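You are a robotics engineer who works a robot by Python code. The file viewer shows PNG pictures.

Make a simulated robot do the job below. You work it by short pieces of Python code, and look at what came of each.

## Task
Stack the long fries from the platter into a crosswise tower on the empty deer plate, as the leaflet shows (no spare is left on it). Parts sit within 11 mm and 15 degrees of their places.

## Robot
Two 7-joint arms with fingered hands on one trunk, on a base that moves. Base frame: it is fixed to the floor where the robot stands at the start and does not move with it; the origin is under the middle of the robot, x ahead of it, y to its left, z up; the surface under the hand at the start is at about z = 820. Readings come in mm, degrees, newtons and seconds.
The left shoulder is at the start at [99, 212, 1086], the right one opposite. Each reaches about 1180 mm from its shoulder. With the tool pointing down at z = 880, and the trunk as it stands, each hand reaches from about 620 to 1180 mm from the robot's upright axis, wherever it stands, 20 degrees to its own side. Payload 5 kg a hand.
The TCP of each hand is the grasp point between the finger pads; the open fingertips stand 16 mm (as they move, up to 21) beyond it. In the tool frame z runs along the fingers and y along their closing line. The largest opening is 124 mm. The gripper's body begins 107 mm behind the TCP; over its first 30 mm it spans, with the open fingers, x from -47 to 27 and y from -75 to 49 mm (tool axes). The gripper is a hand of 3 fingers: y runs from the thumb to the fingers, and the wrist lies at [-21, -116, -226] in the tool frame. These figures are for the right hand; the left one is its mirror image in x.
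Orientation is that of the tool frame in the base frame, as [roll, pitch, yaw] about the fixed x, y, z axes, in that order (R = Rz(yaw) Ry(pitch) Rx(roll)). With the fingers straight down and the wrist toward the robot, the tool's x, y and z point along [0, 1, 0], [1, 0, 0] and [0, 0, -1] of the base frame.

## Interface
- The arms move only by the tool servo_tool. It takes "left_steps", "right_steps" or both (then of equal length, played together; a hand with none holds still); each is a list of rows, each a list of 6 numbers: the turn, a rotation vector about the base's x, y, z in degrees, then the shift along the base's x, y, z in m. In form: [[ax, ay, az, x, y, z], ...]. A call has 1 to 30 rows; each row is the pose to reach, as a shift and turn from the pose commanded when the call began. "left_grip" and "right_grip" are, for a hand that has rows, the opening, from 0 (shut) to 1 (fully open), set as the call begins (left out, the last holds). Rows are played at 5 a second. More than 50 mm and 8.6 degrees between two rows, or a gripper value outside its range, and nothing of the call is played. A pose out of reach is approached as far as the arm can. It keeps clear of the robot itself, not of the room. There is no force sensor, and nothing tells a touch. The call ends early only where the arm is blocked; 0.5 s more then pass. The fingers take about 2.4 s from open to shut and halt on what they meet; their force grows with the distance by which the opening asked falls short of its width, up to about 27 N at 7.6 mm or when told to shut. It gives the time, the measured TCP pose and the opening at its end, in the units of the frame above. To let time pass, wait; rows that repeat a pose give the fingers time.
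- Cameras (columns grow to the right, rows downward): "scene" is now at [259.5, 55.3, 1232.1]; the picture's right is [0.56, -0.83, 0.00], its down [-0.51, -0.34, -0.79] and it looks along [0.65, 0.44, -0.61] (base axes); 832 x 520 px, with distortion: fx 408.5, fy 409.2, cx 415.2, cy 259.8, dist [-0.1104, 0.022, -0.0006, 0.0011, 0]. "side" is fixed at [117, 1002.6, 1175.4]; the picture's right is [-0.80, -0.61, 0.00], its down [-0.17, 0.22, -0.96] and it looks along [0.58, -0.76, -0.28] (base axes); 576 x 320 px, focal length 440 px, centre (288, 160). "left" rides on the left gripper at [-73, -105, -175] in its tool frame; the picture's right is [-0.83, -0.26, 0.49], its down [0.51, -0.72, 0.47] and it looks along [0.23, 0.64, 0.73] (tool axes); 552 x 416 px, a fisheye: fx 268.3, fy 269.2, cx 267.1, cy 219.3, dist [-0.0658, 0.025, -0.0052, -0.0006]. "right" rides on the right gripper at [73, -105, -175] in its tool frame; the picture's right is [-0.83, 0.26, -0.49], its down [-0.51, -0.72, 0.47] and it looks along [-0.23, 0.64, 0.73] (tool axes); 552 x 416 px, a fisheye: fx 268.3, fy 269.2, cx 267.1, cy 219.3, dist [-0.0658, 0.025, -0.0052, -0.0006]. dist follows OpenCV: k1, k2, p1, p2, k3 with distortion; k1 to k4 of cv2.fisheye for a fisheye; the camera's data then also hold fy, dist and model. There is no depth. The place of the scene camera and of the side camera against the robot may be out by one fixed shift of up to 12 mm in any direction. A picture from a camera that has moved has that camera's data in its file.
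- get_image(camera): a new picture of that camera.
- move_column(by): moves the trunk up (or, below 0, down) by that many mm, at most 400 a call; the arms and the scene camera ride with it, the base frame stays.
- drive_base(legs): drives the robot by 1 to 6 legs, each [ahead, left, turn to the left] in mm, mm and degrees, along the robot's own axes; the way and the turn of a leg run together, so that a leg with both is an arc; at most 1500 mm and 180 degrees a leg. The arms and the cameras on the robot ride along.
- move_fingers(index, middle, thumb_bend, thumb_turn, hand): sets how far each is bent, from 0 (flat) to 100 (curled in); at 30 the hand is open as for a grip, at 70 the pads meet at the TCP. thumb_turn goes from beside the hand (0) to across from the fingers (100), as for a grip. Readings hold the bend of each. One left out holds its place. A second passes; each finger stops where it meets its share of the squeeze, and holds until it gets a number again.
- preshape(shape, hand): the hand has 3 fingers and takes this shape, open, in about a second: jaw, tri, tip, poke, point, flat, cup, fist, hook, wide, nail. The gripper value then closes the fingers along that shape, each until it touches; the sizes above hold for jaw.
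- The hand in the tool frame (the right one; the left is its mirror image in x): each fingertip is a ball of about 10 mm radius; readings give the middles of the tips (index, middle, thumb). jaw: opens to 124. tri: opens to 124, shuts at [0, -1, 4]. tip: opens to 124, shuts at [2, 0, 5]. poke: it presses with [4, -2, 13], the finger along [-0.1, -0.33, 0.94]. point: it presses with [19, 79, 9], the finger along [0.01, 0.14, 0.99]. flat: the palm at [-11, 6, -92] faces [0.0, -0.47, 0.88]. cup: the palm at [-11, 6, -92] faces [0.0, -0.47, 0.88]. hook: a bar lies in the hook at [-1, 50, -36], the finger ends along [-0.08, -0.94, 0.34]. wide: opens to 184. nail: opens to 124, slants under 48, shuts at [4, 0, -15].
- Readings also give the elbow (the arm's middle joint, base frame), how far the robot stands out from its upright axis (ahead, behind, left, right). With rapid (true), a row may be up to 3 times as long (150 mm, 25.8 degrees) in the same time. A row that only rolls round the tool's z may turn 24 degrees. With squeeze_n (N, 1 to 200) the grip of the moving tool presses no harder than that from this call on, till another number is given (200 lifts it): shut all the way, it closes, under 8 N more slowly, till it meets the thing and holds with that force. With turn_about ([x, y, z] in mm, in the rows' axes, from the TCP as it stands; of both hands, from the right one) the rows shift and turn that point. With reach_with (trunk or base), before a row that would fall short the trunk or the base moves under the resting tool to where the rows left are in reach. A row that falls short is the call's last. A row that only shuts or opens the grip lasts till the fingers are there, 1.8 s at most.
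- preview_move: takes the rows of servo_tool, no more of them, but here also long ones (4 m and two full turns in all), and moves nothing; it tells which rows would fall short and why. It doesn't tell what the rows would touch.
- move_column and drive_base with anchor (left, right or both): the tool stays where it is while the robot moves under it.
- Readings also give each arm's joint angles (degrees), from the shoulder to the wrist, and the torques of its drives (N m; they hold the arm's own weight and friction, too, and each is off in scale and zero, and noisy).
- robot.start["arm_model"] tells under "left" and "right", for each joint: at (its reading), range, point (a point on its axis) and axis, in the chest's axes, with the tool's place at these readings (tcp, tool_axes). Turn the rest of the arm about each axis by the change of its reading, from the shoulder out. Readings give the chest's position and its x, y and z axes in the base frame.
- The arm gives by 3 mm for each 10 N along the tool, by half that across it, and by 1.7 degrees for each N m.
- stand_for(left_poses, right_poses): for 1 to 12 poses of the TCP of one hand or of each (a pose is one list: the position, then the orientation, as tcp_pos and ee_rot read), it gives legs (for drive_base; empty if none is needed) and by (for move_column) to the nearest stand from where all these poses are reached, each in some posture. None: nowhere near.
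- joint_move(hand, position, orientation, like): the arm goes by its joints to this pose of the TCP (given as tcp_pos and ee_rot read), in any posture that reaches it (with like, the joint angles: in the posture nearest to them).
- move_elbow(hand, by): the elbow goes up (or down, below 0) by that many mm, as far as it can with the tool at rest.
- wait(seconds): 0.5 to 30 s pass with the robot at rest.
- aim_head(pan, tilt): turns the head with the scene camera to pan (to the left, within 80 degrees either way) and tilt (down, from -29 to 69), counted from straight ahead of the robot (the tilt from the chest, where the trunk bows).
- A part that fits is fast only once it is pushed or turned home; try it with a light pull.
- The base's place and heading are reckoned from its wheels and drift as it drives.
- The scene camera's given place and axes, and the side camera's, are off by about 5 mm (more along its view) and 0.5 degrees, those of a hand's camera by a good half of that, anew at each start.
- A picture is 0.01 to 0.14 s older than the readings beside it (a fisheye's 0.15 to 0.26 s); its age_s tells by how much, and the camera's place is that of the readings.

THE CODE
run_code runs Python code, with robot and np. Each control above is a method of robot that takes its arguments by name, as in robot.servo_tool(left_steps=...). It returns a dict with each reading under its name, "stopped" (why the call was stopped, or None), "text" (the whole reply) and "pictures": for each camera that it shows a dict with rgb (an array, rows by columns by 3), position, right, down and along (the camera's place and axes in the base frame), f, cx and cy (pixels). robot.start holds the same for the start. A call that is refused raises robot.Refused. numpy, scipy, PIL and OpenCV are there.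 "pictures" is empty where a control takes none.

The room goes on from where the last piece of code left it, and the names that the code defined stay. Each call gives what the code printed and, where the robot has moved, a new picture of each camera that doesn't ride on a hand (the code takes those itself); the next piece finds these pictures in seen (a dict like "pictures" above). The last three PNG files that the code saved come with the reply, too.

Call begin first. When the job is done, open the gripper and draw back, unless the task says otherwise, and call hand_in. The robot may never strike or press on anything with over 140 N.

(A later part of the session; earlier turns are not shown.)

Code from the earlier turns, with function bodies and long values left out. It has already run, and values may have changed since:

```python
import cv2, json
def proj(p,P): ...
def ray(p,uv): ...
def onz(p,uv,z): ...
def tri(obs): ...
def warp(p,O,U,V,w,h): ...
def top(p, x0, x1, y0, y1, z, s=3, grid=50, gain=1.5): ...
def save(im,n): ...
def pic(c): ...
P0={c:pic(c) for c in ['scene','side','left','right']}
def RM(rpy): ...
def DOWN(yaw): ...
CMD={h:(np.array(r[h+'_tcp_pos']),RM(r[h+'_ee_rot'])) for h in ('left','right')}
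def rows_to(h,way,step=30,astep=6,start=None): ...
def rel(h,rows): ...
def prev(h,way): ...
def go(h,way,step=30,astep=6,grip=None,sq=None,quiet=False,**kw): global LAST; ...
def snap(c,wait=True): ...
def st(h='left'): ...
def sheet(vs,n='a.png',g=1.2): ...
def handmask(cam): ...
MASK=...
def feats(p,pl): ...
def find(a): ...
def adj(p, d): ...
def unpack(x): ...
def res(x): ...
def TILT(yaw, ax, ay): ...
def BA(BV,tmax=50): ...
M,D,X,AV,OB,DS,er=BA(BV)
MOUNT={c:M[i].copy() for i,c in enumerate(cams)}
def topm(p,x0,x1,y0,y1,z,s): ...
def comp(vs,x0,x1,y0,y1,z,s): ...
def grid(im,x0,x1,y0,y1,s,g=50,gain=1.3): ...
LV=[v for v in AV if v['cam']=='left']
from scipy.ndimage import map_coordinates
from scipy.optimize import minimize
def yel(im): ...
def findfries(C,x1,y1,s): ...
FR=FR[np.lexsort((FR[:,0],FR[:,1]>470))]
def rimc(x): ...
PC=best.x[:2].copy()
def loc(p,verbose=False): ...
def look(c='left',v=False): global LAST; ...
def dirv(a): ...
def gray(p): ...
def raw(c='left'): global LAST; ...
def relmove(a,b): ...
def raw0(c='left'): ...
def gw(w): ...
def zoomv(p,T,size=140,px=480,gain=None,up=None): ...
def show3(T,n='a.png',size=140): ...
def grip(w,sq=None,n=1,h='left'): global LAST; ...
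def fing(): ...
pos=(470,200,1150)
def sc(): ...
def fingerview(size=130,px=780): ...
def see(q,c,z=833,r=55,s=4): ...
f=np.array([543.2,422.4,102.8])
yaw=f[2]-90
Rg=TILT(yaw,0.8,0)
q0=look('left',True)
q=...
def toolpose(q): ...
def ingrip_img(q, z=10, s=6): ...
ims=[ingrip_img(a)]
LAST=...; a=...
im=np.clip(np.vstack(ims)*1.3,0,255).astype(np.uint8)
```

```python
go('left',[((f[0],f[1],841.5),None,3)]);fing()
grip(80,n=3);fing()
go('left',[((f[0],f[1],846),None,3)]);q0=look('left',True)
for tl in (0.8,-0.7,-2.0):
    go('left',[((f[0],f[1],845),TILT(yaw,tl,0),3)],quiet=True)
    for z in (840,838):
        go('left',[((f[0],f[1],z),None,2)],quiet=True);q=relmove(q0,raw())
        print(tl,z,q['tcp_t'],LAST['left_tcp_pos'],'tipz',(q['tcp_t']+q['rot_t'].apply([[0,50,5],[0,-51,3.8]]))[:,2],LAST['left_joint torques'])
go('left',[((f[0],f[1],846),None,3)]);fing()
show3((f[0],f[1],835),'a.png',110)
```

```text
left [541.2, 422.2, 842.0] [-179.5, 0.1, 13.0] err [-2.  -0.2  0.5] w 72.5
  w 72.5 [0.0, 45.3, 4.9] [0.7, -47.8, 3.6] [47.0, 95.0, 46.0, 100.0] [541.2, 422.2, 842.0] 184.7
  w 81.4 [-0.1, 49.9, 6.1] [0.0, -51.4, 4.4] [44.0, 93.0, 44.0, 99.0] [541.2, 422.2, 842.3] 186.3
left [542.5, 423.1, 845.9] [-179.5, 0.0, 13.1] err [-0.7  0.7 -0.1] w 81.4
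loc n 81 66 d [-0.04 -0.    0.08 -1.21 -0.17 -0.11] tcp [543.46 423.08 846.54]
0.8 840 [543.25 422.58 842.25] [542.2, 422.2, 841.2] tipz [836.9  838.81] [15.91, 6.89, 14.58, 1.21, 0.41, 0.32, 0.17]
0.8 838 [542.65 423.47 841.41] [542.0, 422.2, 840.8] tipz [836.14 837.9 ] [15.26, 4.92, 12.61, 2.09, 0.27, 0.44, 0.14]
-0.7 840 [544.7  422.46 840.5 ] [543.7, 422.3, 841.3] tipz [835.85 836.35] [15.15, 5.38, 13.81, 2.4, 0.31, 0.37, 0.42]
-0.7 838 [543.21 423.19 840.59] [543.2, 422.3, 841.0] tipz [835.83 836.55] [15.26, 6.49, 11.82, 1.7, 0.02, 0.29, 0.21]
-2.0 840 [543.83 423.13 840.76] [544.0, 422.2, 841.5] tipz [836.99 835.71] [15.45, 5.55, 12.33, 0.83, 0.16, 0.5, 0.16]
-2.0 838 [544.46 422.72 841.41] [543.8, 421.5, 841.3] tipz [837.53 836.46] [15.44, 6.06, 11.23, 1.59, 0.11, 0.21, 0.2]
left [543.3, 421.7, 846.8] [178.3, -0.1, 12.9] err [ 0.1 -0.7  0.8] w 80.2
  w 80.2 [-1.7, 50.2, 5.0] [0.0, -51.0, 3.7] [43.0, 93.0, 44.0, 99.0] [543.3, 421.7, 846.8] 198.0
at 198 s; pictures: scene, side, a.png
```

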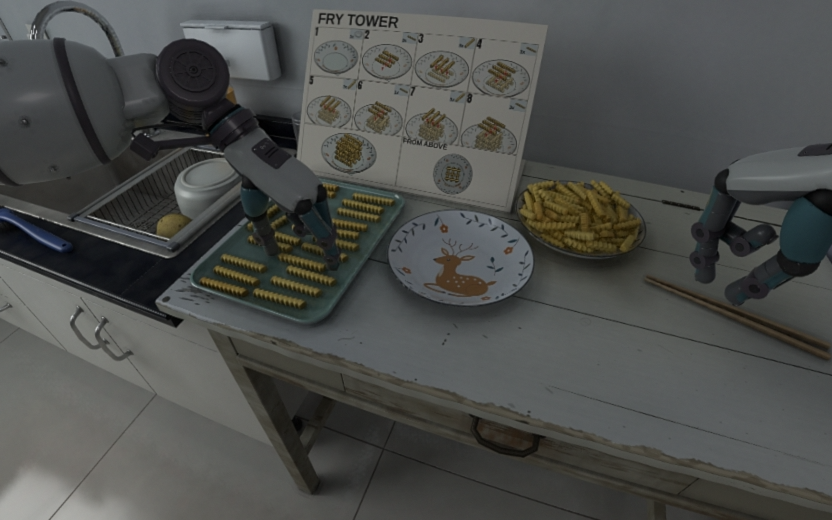

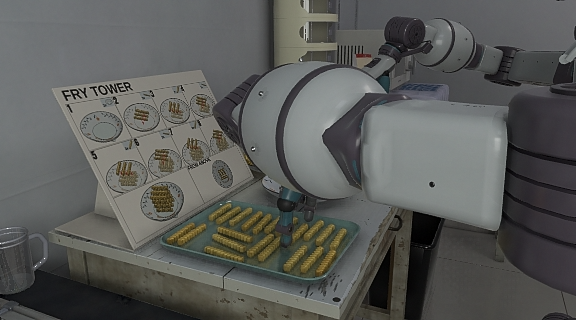

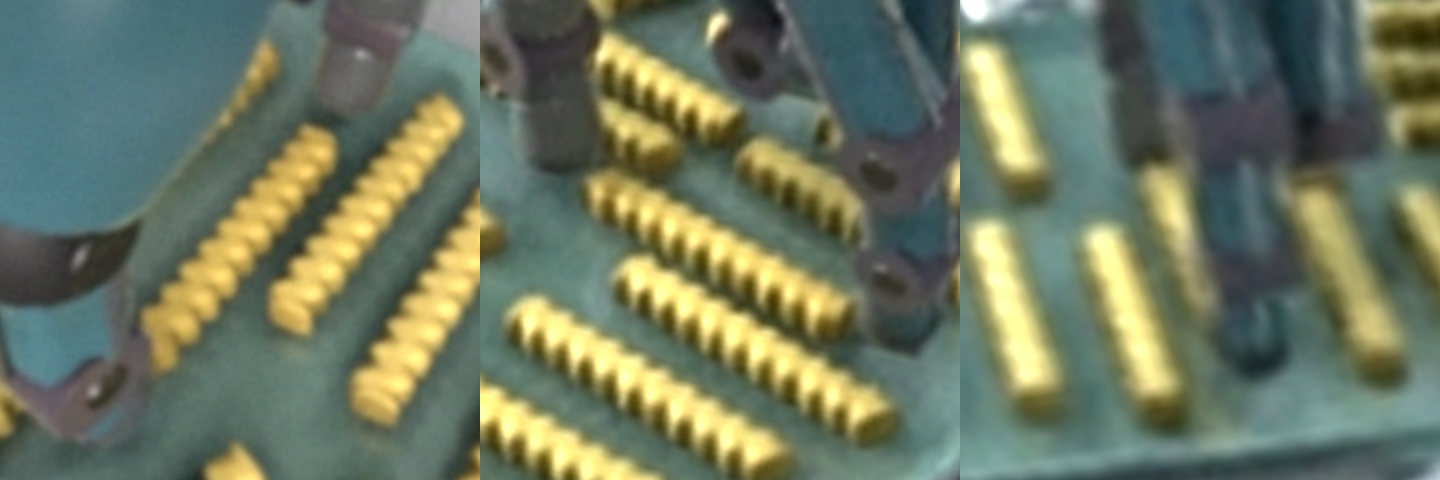

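```python
TA=12.7;uA=dirv(TA)[:2];vA=dirv(TA+90)[:2]
def G(yaw): return TILT(yaw,-1.0,0)
go('left',[((f[0],f[1],895),G(TA),15),((PC[0],PC[1],895),None)]);st()
for o in (0,26,-26):
    c=PC+uA*o
    go('left',[((c[0],c[1],851),None,12)],quiet=True);q0=look('left',True)
    for z in (846,844,842,840):
        go('left',[((c[0],c[1],z),None,2)],quiet=True);q=relmove(q0,raw())
        print(o,z,q['tcp_t'],LAST['left_tcp_pos'],LAST['left_joint torques'])
        if q['tcp_t'][2]-z>2.2: break
    if o==0: show3((c[0],c[1],835),'a.png',160)
    go('left',[((c[0],c[1],853),None,8)],quiet=True)
go('left',[((c[0],c[1],895),None,15)]);st()
```

```text
left [659.1, 230.1, 896.1] [179.2, 0.2, 12.7] err [-1.5 -0.5  1.1] w 80.7
  elbow [319.7, 638.0, 1079.9] [123.4, 67.0, -82.3, 112.3, 112.3, -63.4, -36.0] chest [83.4, -0.3, 1096.9]
loc n 116 104 d [-0.09 -0.01 -0.01  0.15  0.62 -0.84] tcp [660.56 231.19 850.83]
0 846 [661.27 231.56 846.74] [661.5, 230.8, 846.9] [31.26, 3.75, 13.7, 2.08, 0.28, 0.86, 0.17]
0 844 [661.4  232.86 844.13] [661.1, 231.6, 843.9] [31.21, 2.18, 13.59, 2.36, 0.17, 0.64, 0.16]
0 842 [660.28 232.3  843.71] [661.0, 231.4, 843.6] [29.21, 2.12, 12.77, 1.85, 0.07, 0.49, 0.22]
0 840 [659.66 231.21 842.36] [660.0, 231.2, 842.0] [26.28, 2.91, 10.97, 1.55, -0.02, 0.37, 0.05]
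loc n 131 113 d [-0.12 -0.11 -0.   -0.73 -0.12 -1.17] tcp [686.61 237.82 852.22]
26 846 [684.31 237.21 847.31] [686.0, 237.3, 846.8] [34.11, 3.47, 15.73, 2.3, 0.36, 0.75, 0.15]
26 844 [686.24 236.28 843.59] [685.9, 236.3, 843.4] [32.88, 4.3, 15.11, 2.43, 0.3, 0.8, 0.18]
26 842 [684.86 237.01 845.26] [686.1, 236.4, 844.8] [31.51, 3.73, 13.66, 2.23, 0.06, 0.6, 0.29]
loc n 105 90 d [-0.15 -0.04  0.06  0.38  0.12 -0.97] tcp [636.56 226.39 851.76]
-26 846 [635.91 226.92 847.88] [636.7, 225.4, 846.6] [29.49, 3.59, 13.81, 2.13, 0.27, 0.89, 0.31]
-26 844 [635.64 225.78 845.31] [635.5, 225.4, 845.2] [29.65, 3.53, 13.69, 1.51, 0.3, 0.66, 0.24]
-26 842 [636.44 226.45 844.29] [636.4, 225.9, 844.2] [28.45, 3.38, 11.57, 2.29, 0.01, 0.51, 0.27]
left [633.6, 222.5, 895.3] [179.1, -0.1, 12.8] err [-1.6 -2.4  0.3] w 80.4
  elbow [304.3, 646.3, 1082.5] [122.2, 68.9, -81.8, 116.4, 111.0, -62.1, -34.0] chest [82.1, 0.1, 1101.7]
at 221 s; pictures: scene, side, a.png
```

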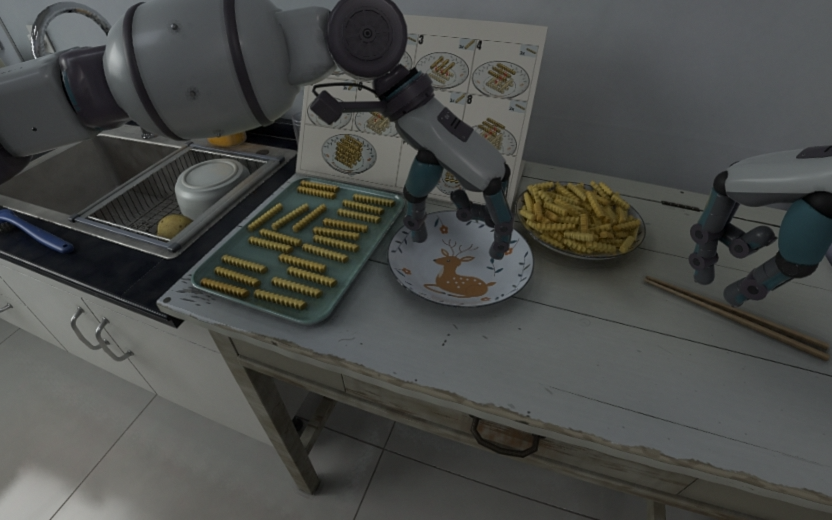

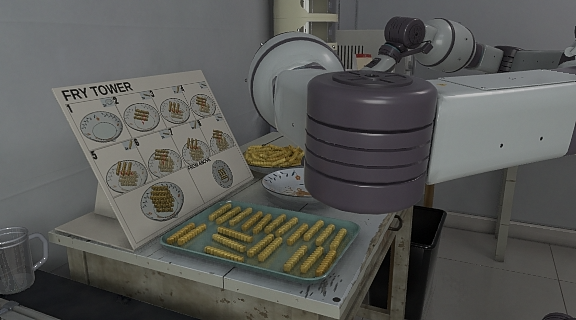

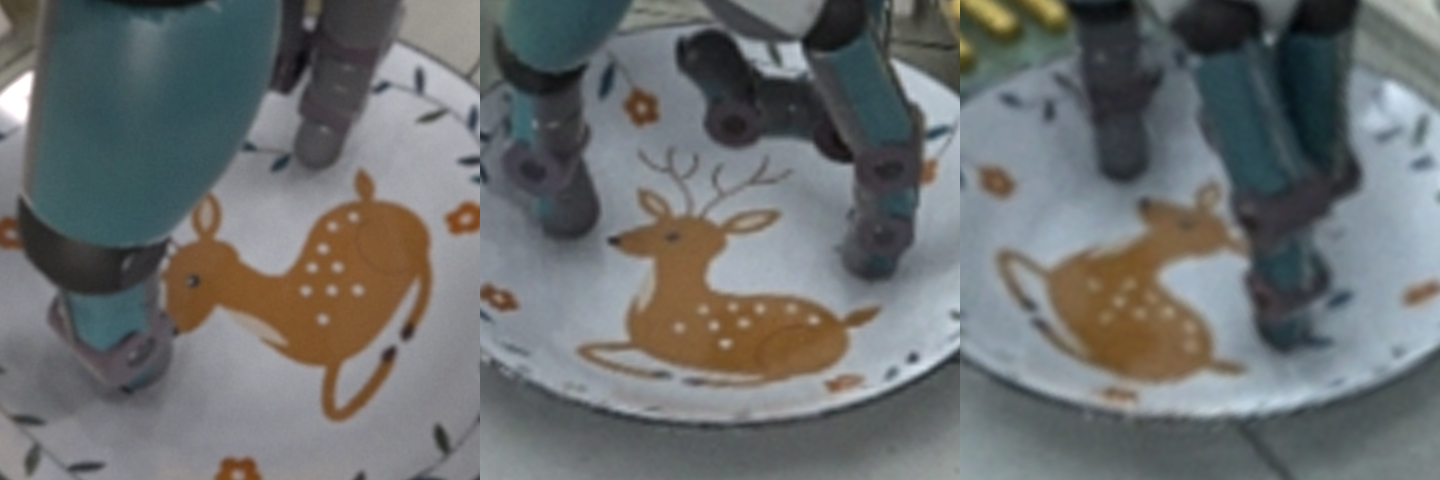

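```python
BIAS=np.array([-0.4,-0.8])
def yaw_of(f):
    a=f[2]-90
    return a if a>-40 else a+180
def hover(f,w=81,ztr=895,yaw=None,off=(0,0)):
    yaw=yaw_of(f) if yaw is None else yaw
    c=np.array(f[:2])+BIAS+off;p=CMD['left'][0]
    go('left',[((p[0],p[1],max(ztr,p[2])),None,15),((c[0],c[1],max(ztr,p[2])),G(yaw),35),((c[0],c[1],868),None,25),((c[0],c[1],854),None,8)],grip=gw(w),quiet=True)
def pinch(z=839.8,sq=1.2):
    p=CMD['left'][0]
    go('left',[((p[0],p[1],845),None,5),((p[0],p[1],z),None,2)],quiet=True)
    z1=LAST['left_tcp_pos'][2];w1=LAST['left_gripper_width']
    w=grip(60,sq,n=7);print('  pinch z',z1,'open',w1,'->',w,LAST['left_fingertips'][0],LAST['left_fingertips'][2],LAST['clock'])
    return w
def lift(z=852):
    p=CMD['left'][0]
    go('left',[((p[0],p[1],844),None,3),((p[0],p[1],z),None,8)],quiet=True)
    w=LAST['left_gripper_width'];print('  lifted w',w,LAST['clock']);return w
def carry(c,yaw,z,ztr=895):
    p=CMD['left'][0];c=np.array(c)+BIAS
    go('left',[((p[0],p[1],ztr),None,20),((c[0],c[1],ztr),G(yaw),35),((c[0],c[1],z+12),None,15),((c[0],c[1],z+5),None,4)],astep=8,quiet=True)
    w=LAST['left_gripper_width'];print('  over',LAST['left_tcp_pos'],'w',w,LAST['clock']);return w
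def setdown(z,w=82,up=25):
    p=CMD['left'][0]
    go('left',[((p[0],p[1],z),None,1.7)],quiet=True);print('  down',LAST['left_tcp_pos'],'w',LAST['left_gripper_width'],LAST['clock'])
    grip(w,n=4)
    go('left',[((p[0],p[1],z+6),None,3),((p[0],p[1],z+up),None,10)],quiet=True)
def slot(layer,k):
    return (PC+uA*26*k,TA) if layer%2==1 else (PC+vA*26*k,TA+90)
go('left',[((575,425,900),G(13))]);q=look('left');f=see(q,FR[3]);print(f)
f[0]+=0.2;f[1]-=0.4
hover(f);w=pinch()
if w>71 and lift()>71:
    a=raw0();c,yw=slot(1,1)
    if carry(c,yw,845)>68:
        b=raw0();setdown(845)
        save(np.clip(np.vstack([ingrip_img(a),ingrip_img(b)])*1.3,0,255).astype(np.uint8),'b.png')
show3((PC[0],PC[1],835),'a.png',160)
```

```text
left [573.1, 427.2, 899.8] [179.1, -0.1, 12.8] err [-1.9  2.2 -0.2] w 80.4
[542.4  423.58 102.72  76.79  11.02]
  pinch z 840.8 open 80.4 -> 71.5 [-0.4, 43.8, 5.0] [0.3, -49.5, 3.0] 229.2
  lifted w 70.7 230.3
at 230 s; pictures: scene, side, a.png
```

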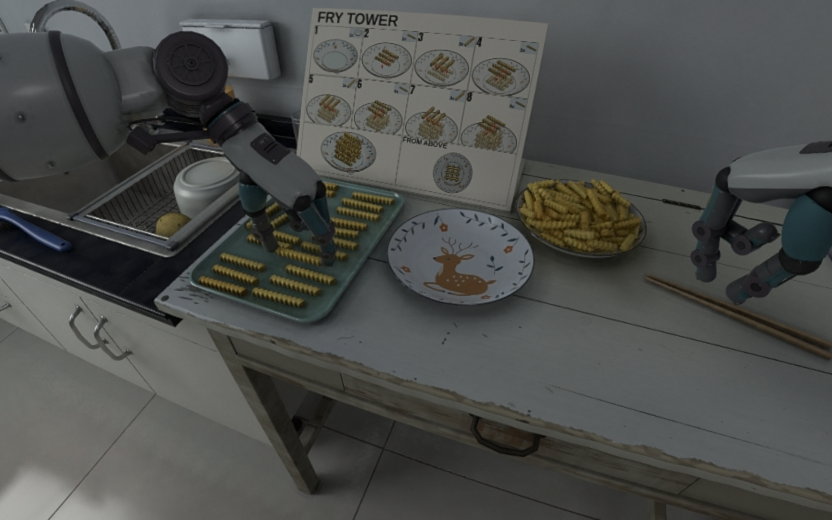

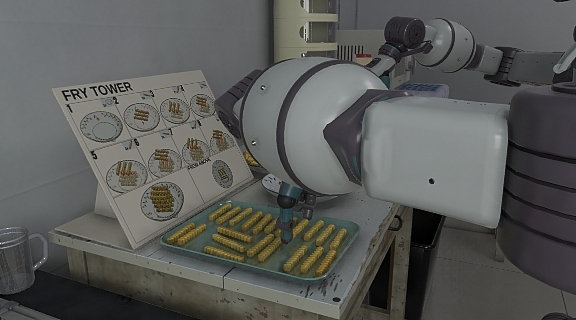

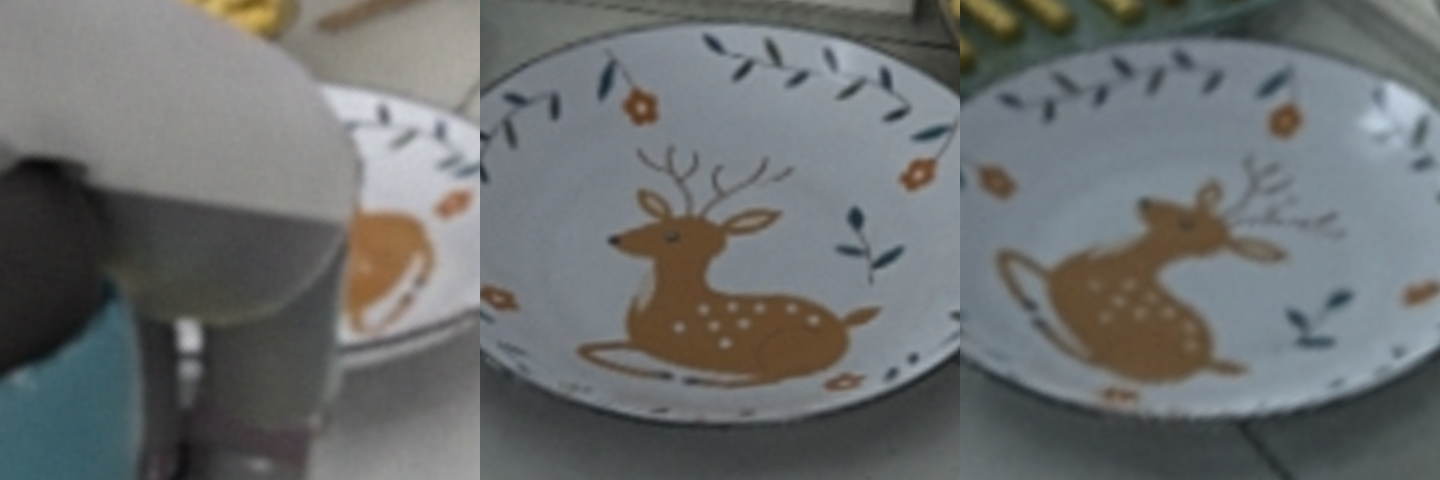

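```python
a=raw();fing();LAST=robot.wait(seconds=4);b=raw();fing()
im=np.clip(np.vstack([ingrip_img(a),ingrip_img(b)])*1.3,0,255).astype(np.uint8)
for k in range(2): cv2.line(im,(0,150+300*k),(660,150+300*k),(255,0,0),1)
save(im,'b.png')
show3((f[0],f[1],840),'a.png',110)
```

```text
w 70.7 [-0.4, 43.8, 5.0] [0.2, -48.7, 2.4] [47.0, 94.0, 47.0, 100.0] [542.6, 422.8, 851.2] 230.8
  w 70.7 [-0.4, 43.8, 5.0] [0.2, -48.7, 2.4] [47.0, 94.0, 47.0, 100.0] [542.7, 422.8, 851.2] 235.3
at 235 s; pictures: scene, side, b.png, a.png
```

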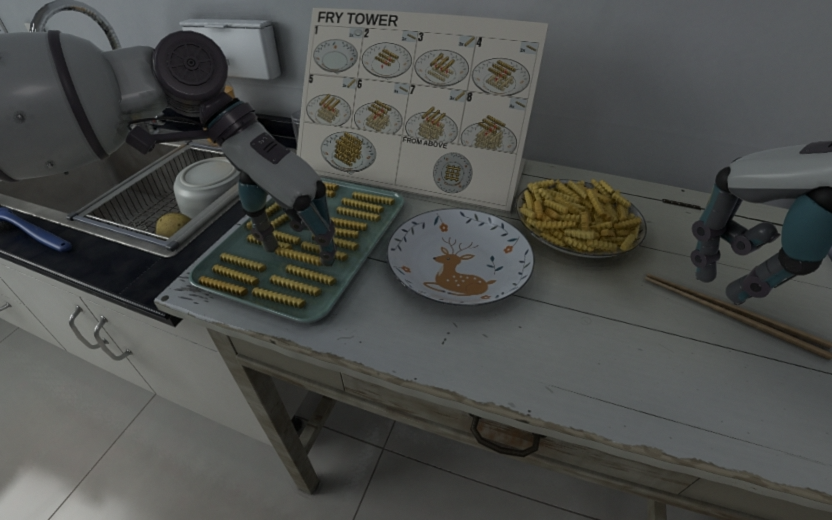

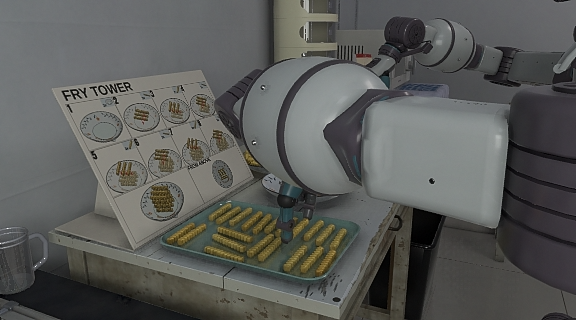

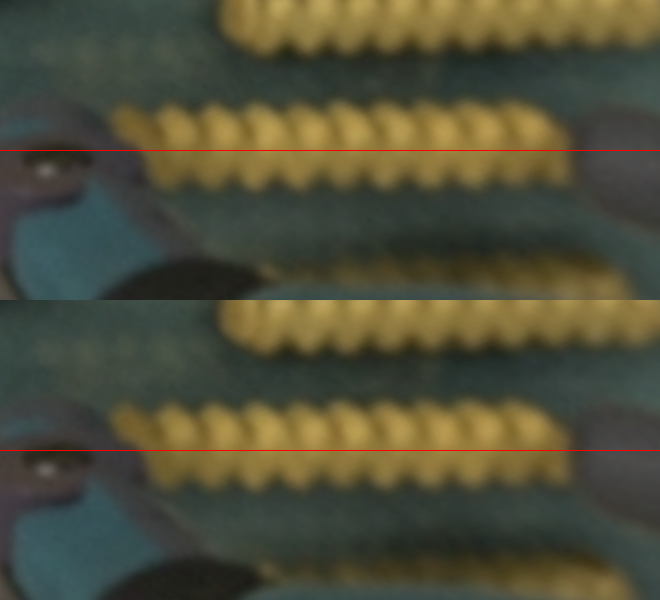

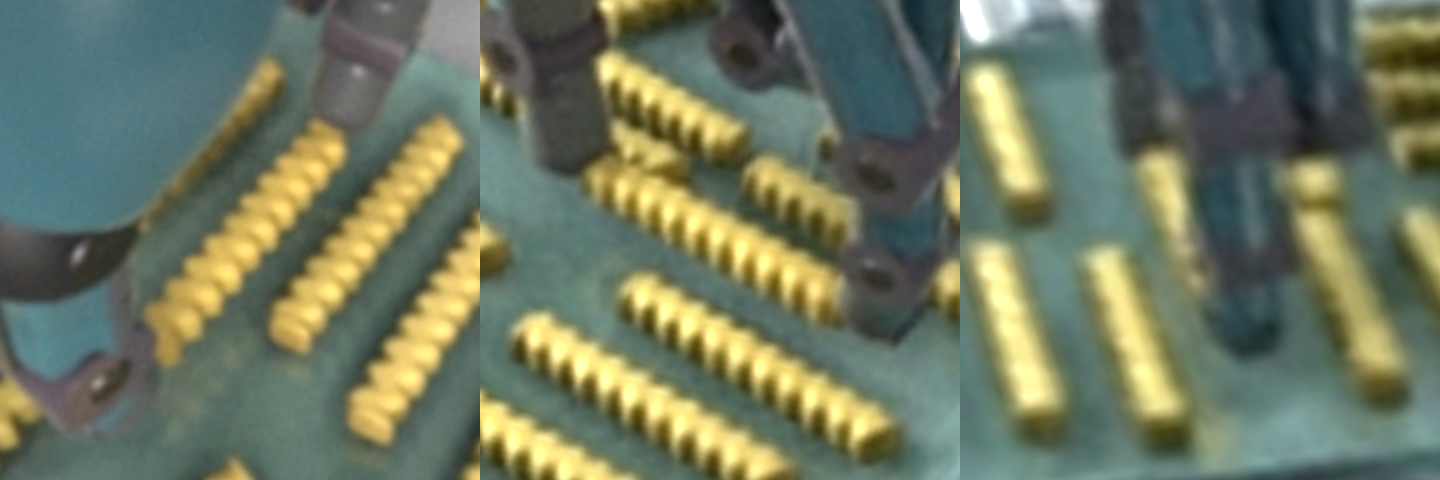

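```python
a=raw0();c,yw=slot(1,1)
if carry(c,yw,845)>67:
    b=raw0();setdown(845)
    save(np.clip(np.vstack([ingrip_img(a),ingrip_img(b)])*1.3,0,255).astype(np.uint8),'b.png')
show3((PC[0],PC[1],835),'a.png',160)
```

```text
over [687.2, 235.9, 850.2] w 70.6 238.5
  down [687.2, 236.4, 846.3] w 70.6 239.4
at 242 s; pictures: scene, side, b.png, a.png
```

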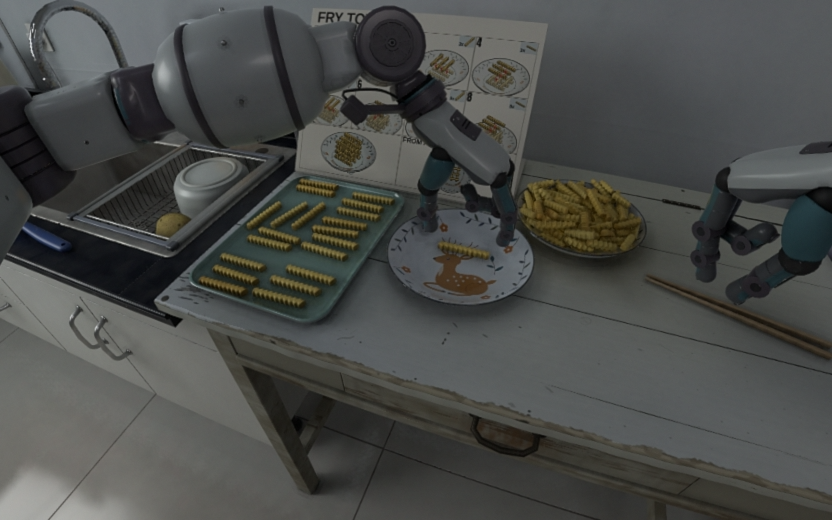

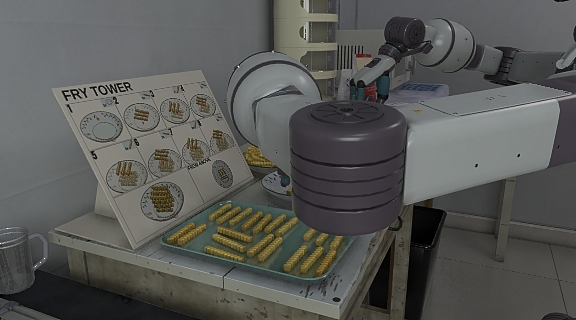

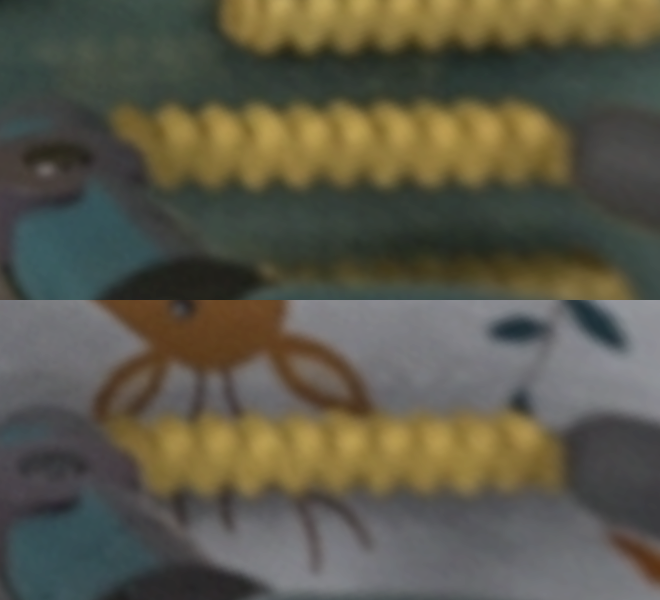

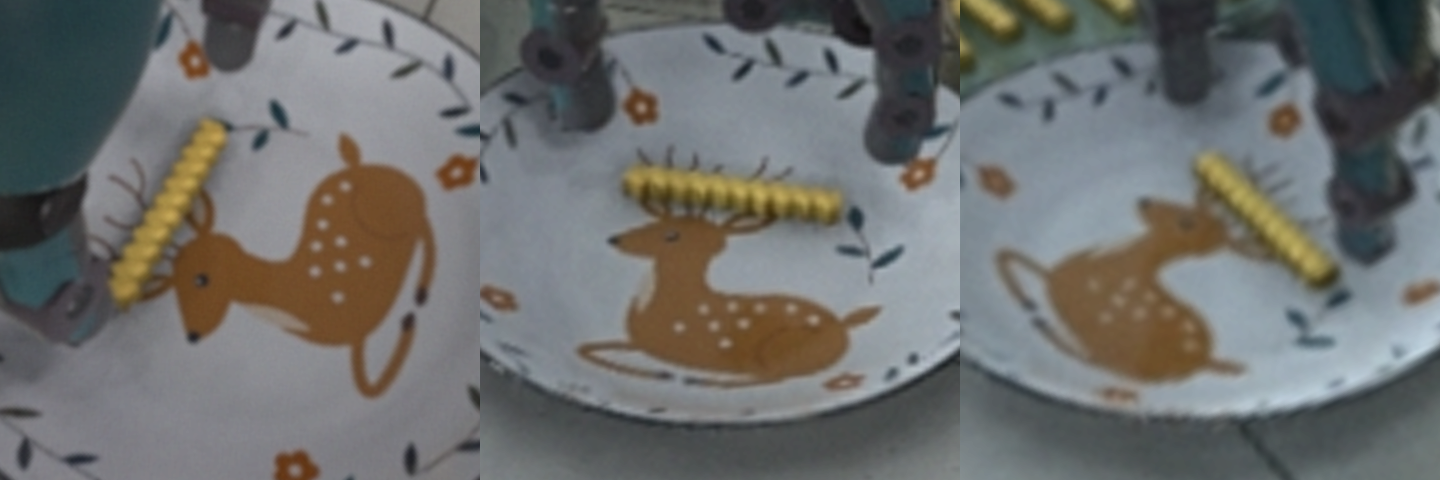

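```python
T=np.r_[PC,865]
cr=np.array([[-0.83,0.26,-0.49],[-0.51,-0.72,0.47],[-0.23,0.64,0.73]])
for pos,yw,tl in [((740,0,960),165,45),((750,0,970),170,55),((760,20,975),160,55),((760,10,980),165,65),((780,30,985),160,65)]:
    R=TILT(yw,tl,0);cp=np.array(pos)+R.apply([73,-105,-175]);wr=np.array(pos)+R.apply([-21,-116,-226])
    p=dict(position=cp,right=R.apply(cr[0]),down=R.apply(cr[1]),along=R.apply(cr[2]),f=268.3,fy=269.2,cx=267.1,cy=219.3,dist=P0['right']['dist'],model='fisheye')
    print(pos,yw,tl,'cam',cp,'wrist',wr,'dist',np.linalg.norm(cp-T).round(),proj(p,T),proj(p,[600,470,830]),prev('right',[(pos,R)])['text'][:60])
```

```text
(740, 0, 960) 165 45 cam [ 682.3    66.7  1157.99] wrist [ 780.42   69.7  1201.83] dist 336.0 [250.85  39.58] [260.8  -54.15] every row is in reach
right fingertips at the last pose, as 
(750, 0, 970) 170 55 cam [ 692.54   94.54 1156.39] wrist [ 791.27  113.15 1194.65] dist 323.0 [271.68  19.36] [294.37 -79.41] every row is in reach
right fingertips at the last pose, as 
(760, 20, 975) 160 55 cam [ 719.83  123.08 1161.39] wrist [ 820.29  124.26 1199.65] dist 321.0 [220.47  35.06] [229.74 -74.53] every row is in reach
right fingertips at the last pose, as 
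(760, 10, 980) 165 65 cam [ 719.05  139.23 1149.12] wrist [ 820.61  155.06 1180.64] dist 304.0 [249.98   4.8 ] [ 268.9  -107.39] every row is in reach
right fingertips at the last pose, as 
(780, 30, 985) 160 65 cam [ 750.47  162.31 1154.12] wrist [ 853.02  169.22 1185.64] dist 310.0 [208.8   22.81] [222.04 -97.18] every row is in reach
right fingertips at the last pose, as
at 242 s; pictures: scene, side
```

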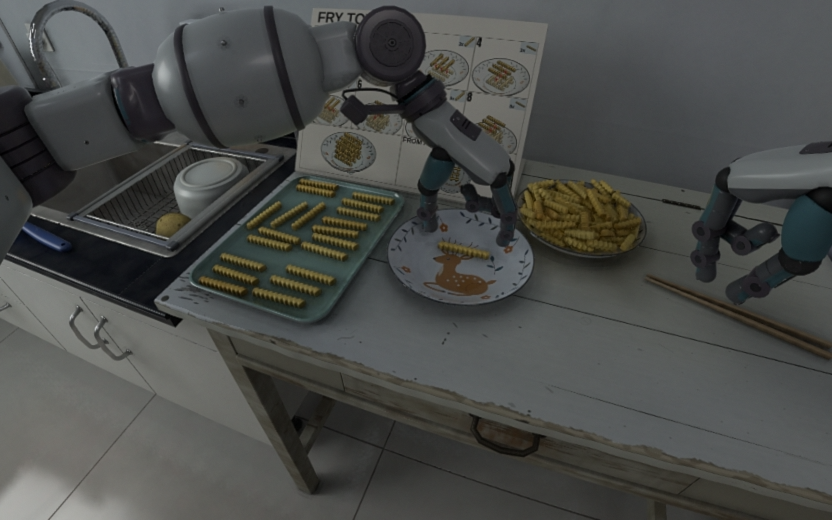

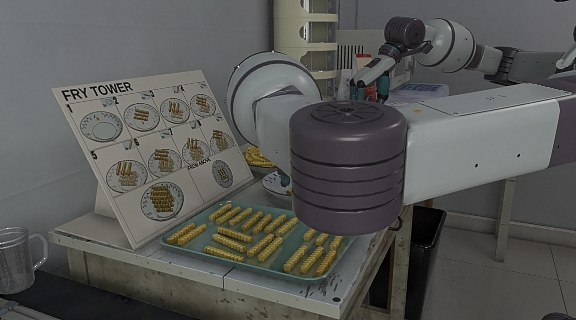

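```python
for pos,yw,tl,ty in [((730,40,950),150,-35,0),((740,50,960),150,-45,0),((740,50,960),140,-45,0),((740,50,950),140,-40,25),((740,50,950),140,-40,-25),((740,40,950),150,-35,30),((740,40,950),150,-35,-30)]:
    R=TILT(yw,tl,ty);cp=np.array(pos)+R.apply([73,-105,-175]);wr=np.array(pos)+R.apply([-21,-116,-226])
    p=dict(position=cp,right=R.apply(cr[0]),down=R.apply(cr[1]),along=R.apply(cr[2]),f=268.3,fy=269.2,cx=267.1,cy=219.3,dist=P0['right']['dist'],model='fisheye')
    print(pos,yw,tl,ty,'cam',cp,'wrist',wr,'dist',np.linalg.norm(cp-T).round(),proj(p,T),proj(p,[600,470,830]),prev('right',[(pos,R)])['text'][:21])
```

```text
(730, 40, 950) 150 -35 0 cam [ 573.59  -84.92 1033.13] wrist [ 635.86 -165.05 1068.59] dist 368.0 [129.78 212.28] [ 95.99 158.73] every row is in reach
(740, 50, 960) 150 -45 0 cam [ 577.79  -84.96 1009.5 ] wrist [ 637.27 -169.93 1037.78] dist 357.0 [110.9  236.65] [ 75.95 186.02] every row is in reach
(740, 50, 960) 140 -45 0 cam [ 556.81  -54.75 1009.5 ] wrist [ 600.64 -148.75 1037.78] dist 336.0 [ 90.88 234.64] [ 46.24 176.8 ] every row is in reach
(740, 50, 950) 140 -40 25 cam [ 586.86  -73.34 1041.18] wrist [ 635.99 -168.36 1030.45] dist 359.0 [115.45 284.97] [ 62.5  248.33] every row is in reach
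(740, 50, 950) 140 -40 -25 cam [543.76 -37.18 979.48] wrist [ 572.17 -114.81 1048.2 ] dist 314.0 [112.8  150.81] [87.95 76.96] every row is in reach
(740, 40, 950) 150 -35 30 cam [ 628.05 -110.59 1058.49] wrist [ 694.78 -193.29 1042.2 ] dist 394.0 [144.3 273.7] [105.25 240.15] every row is in reach
(740, 40, 950) 150 -35 -30 cam [556.06 -69.02 985.49] wrist [ 592.07 -134.   1063.2 ] dist 339.0 [140.04 139.4 ] [126.64  73.91] every row is in reach
at 242 s; pictures: scene, side
```

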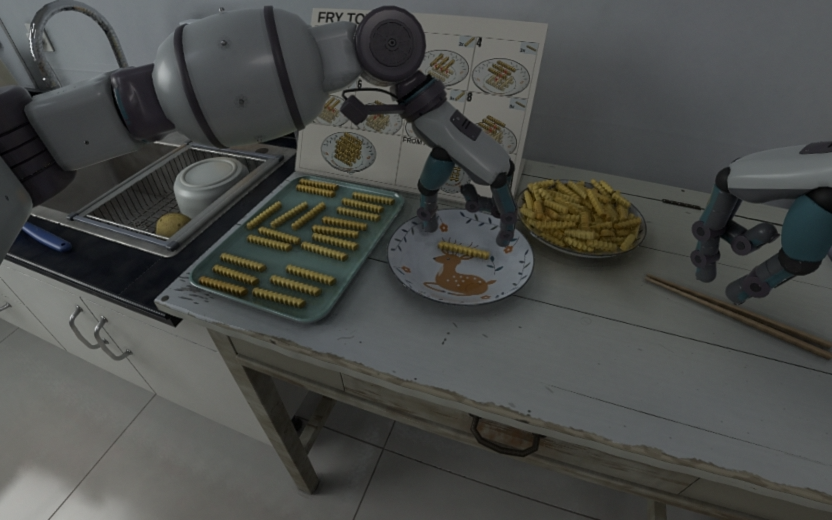

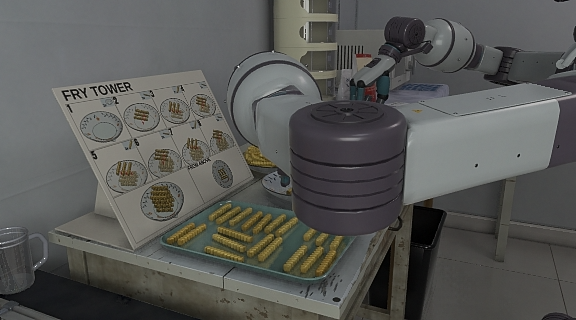

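```python
LAST=robot.wait(seconds=0.5);CMD['right']=(np.array(LAST['right_tcp_pos']),RM(LAST['right_ee_rot']));print(CMD['right'][0])
go('right',[((700,-20,980),TILT(150,-20,-12)),((740,40,955),TILT(150,-38,-25))]);st('right')
go('left',[((700,250,905),G(TA))],quiet=True)
ql=look('left',True);qr=look('right',True);qs=look('scene',True)
def boxpts(c,ang,z0,h=10,L=75,W=11):
    d=dirv(ang);n=dirv(ang+90);c=np.r_[c[:2],z0]
    return np.array([c+d*L/2*a+n*W/2*b+[0,0,h*k] for k in (0,1) for a,b in ((1,1),(1,-1),(-1,-1),(-1,1))])
def zoomb(p,T,boxes=(),size=140,px=520,toponly=True):
    T=np.asarray(T,float);im=zoomv(p,T,size,px).copy()
    d=T-p['position'];D=np.linalg.norm(d);d/=D;U_=np.cross(d,[0,0,1]);U_/=np.linalg.norm(U_);V_=np.cross(d,U_)
    for B in boxes:
        r=B-p['position'];r=r*(D/(r@d))[:,None]+p['position']-T
        uv=(np.c_[r@U_,r@V_]+size/2)*px/size
        for i in range(4):
            ed=[(4+i,4+(i+1)%4)]+([] if toponly else [(i,(i+1)%4),(i,i+4)])
            for a,b in ed: cv2.line(im,tuple(np.round(uv[a]*16).astype(int)),tuple(np.round(uv[b]*16).astype(int)),(255,0,0),1,cv2.LINE_AA,4)
    return im
c,yw=slot(1,1)
save(np.hstack([zoomb(q,np.r_[c,833],[boxpts(c,yw+90,828.3)],110,toponly=False) for q in (ql,qs,qr)]),'a.png')
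save(np.clip(qr['rgb']*1.5,0,255).astype(np.uint8),'b.png')
```

```text
[659.3 -60.4 950.2]
right [741.6, 41.5, 954.4] [142.1, 25.3, 150.1] err [ 1.6  1.5 -0.6] w 11.0
  elbow [426.0, -543.4, 974.2] [104.9, 47.5, -68.5, 122.0, 46.8, -30.9, 8.3] chest [83.2, -0.2, 1098.6]
loc n 179 164 d [-0.07 -0.03 -0.05  0.35 -0.23 -0.96] tcp [701.   251.02 906.59]
loc n 104 92 d [-0.06  0.13 -0.02  1.01  0.34 -0.15] tcp [742.08  40.17 955.09]
loc n 389 347 d [-0.   -0.01 -0.02 -0.13 -0.01 -0.07] tcp None
at 247 s; pictures: scene, side, a.png, b.png
```

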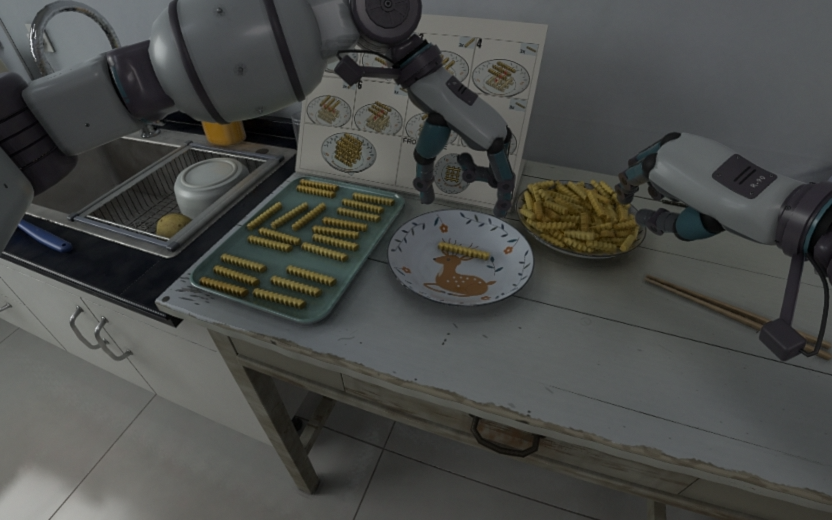

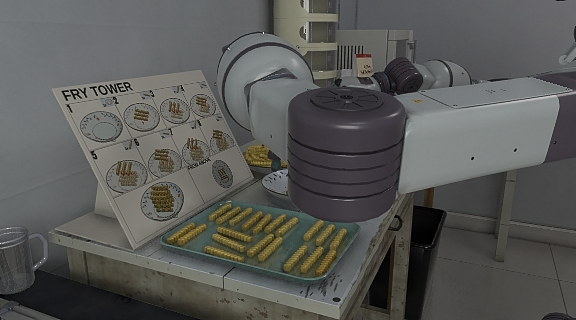

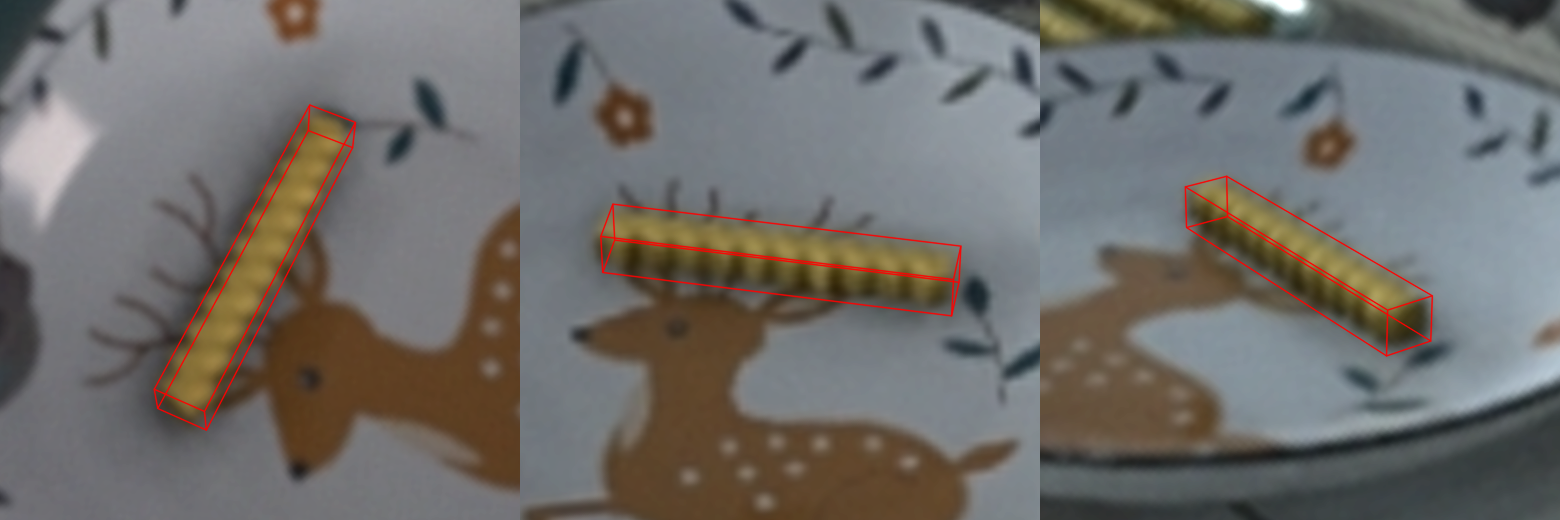

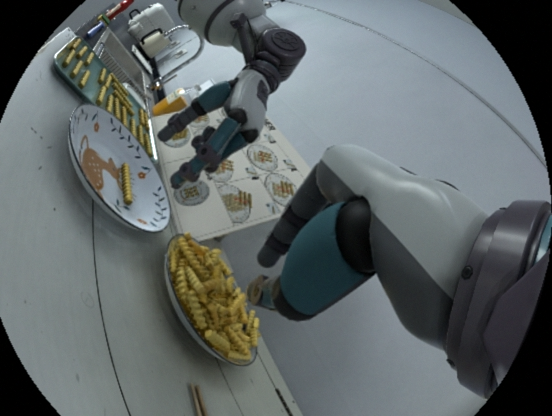

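```python
LAST=robot.move_elbow(hand='right',by=70);st('right');print(LAST['right_tcp_pos'])
def rrect(x,n=200):
    cx,cy,an,a,b,r=x[:6];P=[];N=[]
    for k,(sx,sy) in enumerate(((1,1),(-1,1),(-1,-1),(1,-1))):
        for t in np.linspace(0,90,8)+90*k:
            nn=dirv(t)[:2];P.append(np.array([sx*(a-r),sy*(b-r)])+r*nn);N.append(nn)
    for t in np.linspace(-1,1,25)[1:-1]:
        for s in(1,-1):
            P+=[np.array([t*(a-r),s*b]),np.array([s*a,t*(b-r)])];N+=[np.array([0,s]),np.array([s,0])]
    Rz=np.array([dirv(an)[:2],dirv(an+90)[:2]])
    return np.array(P)@Rz+[cx,cy],np.array(N)@Rz
GN=[cv2.GaussianBlur(((v['rgb'][...,1].astype(np.float32)-v['rgb'][...,0])/(v['rgb'].astype(np.float32).sum(-1)+20)).clip(-0.02,0.06),(0,0),0.7) for v in AV]
def rimf(x):
    P,N=rrect(x);tot=[]
    for v,g in zip(AV,GN):
        qi=proj(v,np.c_[P-N*1.5,np.full(len(P),x[6])]);qo=proj(v,np.c_[P+N*1.5,np.full(len(P),x[6])])
        ok=map_coordinates(MASK[v['cam']],qi[:,::-1].T,order=0)>0
        tot.append((map_coordinates(g,qo[:,::-1].T,order=1)-map_coordinates(g,qi[:,::-1].T,order=1))[ok])
    return np.concatenate(tot).mean()
x0=np.array([593,459.5,11.8,151,111,25,835.])
o=minimize(rimf,x0,method='Powell',options=dict(xtol=0.05,ftol=1e-4));PL=o.x;print(PL,o.fun)
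C=comp(LV,410,780,310,620,PL[6],3);im=grid(C,410,780,310,620,3)
for p in rrect(PL)[0]: cv2.circle(im,(int((620-p[1])*3),int((780-p[0])*3)),1,(255,0,0),-1)
save(im,'a.png')
def rimdist(p):
    d=np.array(p[:2])-PL[:2];q=np.abs([d@dirv(PL[2])[:2],d@dirv(PL[2]+90)[:2]])-(PL[3:5]-PL[5])
    return -(np.linalg.norm(np.maximum(q,0))+min(q.max(),0)-PL[5])
def boxdist(p,f):
    d=np.array(p[:2])-f[:2];q=np.abs([d@dirv(f[2])[:2],d@dirv(f[2]+90)[:2]])-[37.5,5.5]
    return np.linalg.norm(np.maximum(q,0))+min(q.max(),0)
FS={i:FR[i][:3].copy() for i in range(21) if i!=3}
def room(i,r=50.5):
    f=FS[i];d=dirv(yaw_of(f)-90)[:2];out=[]
    for s in (1,-1):
        p=f[:2]+d*r*s;o=min([(boxdist(p,g),j) for j,g in FS.items() if j!=i]+[(99,-1)])
        out.append('%s rim %.0f fry %.1f(%d)'%('idx' if s>0 else 'thb',rimdist(p),*o))
    return out
for i in FS: print(i,FS[i],room(i))
```

```text
elbow [433.8, -553.2, 1038.8] [117.8, 49.7, -83.3, 122.1, 38.3, -24.7, 23.0] chest [83.0, -0.3, 1095.9]
[741.4, 41.1, 954.0]
[593.26 460.91  12.03 155.51 112.56  32.36 832.61] -0.01949277
0 [473.71 399.14 105.12] ['idx rim 25 fry 19.5(1)', 'thb rim 23 fry -0.1(11)']
1 [501.97 396.38 102.27] ['idx rim 18 fry 19.8(2)', 'thb rim 53 fry 8.4(12)']
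2 [528.49 393.33 101.56] ['idx rim 9 fry 28.9(1)', 'thb rim 78 fry 20.4(13)']
4 [576.71 411.3   99.58] ['idx rim 17 fry 23.7(5)', 'thb rim 107 fry -1.1(15)']
5 [602.39 412.46 102.04] ['idx rim 13 fry 27.4(4)', 'thb rim 111 fry 12.6(6)']
6 [621.71 427.28 108.78] ['idx rim 24 fry 17.4(7)', 'thb rim 101 fry 11.2(18)']
7 [645.76 428.79 105.93] ['idx rim 20 fry 22.4(8)', 'thb rim 105 fry 9.8(18)']
8 [677.2  426.91 102.8 ] ['idx rim 11 fry 25.7(9)', 'thb rim 81 fry 12.0(18)']
9 [700.92 436.99 100.69] ['idx rim 16 fry 19.9(8)', 'thb rim 54 fry 13.3(19)']
10 [727.59 433.67 104.88] ['idx rim 7 fry 31.8(9)', 'thb rim 32 fry 17.0(9)']
11 [446.57 480.68 104.33] ['idx rim 18 fry 0.1(0)', 'thb rim 5 fry 26.4(12)']
12 [470.71 483.4  100.7 ] ['idx rim 39 fry 8.8(1)', 'thb rim 15 fry 19.6(13)']
13 [494.19 495.57 102.3 ] ['idx rim 66 fry 13.3(1)', 'thb rim 8 fry 27.6(12)']
14 [545.91 496.04 102.95] ['idx rim 106 fry 7.8(4)', 'thb rim 18 fry 21.7(16)']
15 [567.03 495.56  99.41] ['idx rim 101 fry -1.2(4)', 'thb rim 23 fry 4.4(16)']
16 [592.89 557.85   4.32] ['idx rim 24 fry 35.3(17)', 'thb rim 11 fry 20.2(14)']
17 [616.43 522.55  -3.87] ['idx rim 71 fry 19.9(18)', 'thb rim 43 fry -1.5(15)']
18 [631.03 492.58   1.78] ['idx rim 62 fry 15.1(19)', 'thb rim 80 fry 7.1(15)']
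19 [692.82 537.06 102.73] ['idx rim 42 fry 13.7(9)', 'thb rim 8 fry 15.5(20)']
20 [711.84 546.9  105.56] ['idx rim 18 fry 19.3(19)', 'thb rim 2 fry 22.3(19)']
at 248 s; pictures: scene, side, a.png
```

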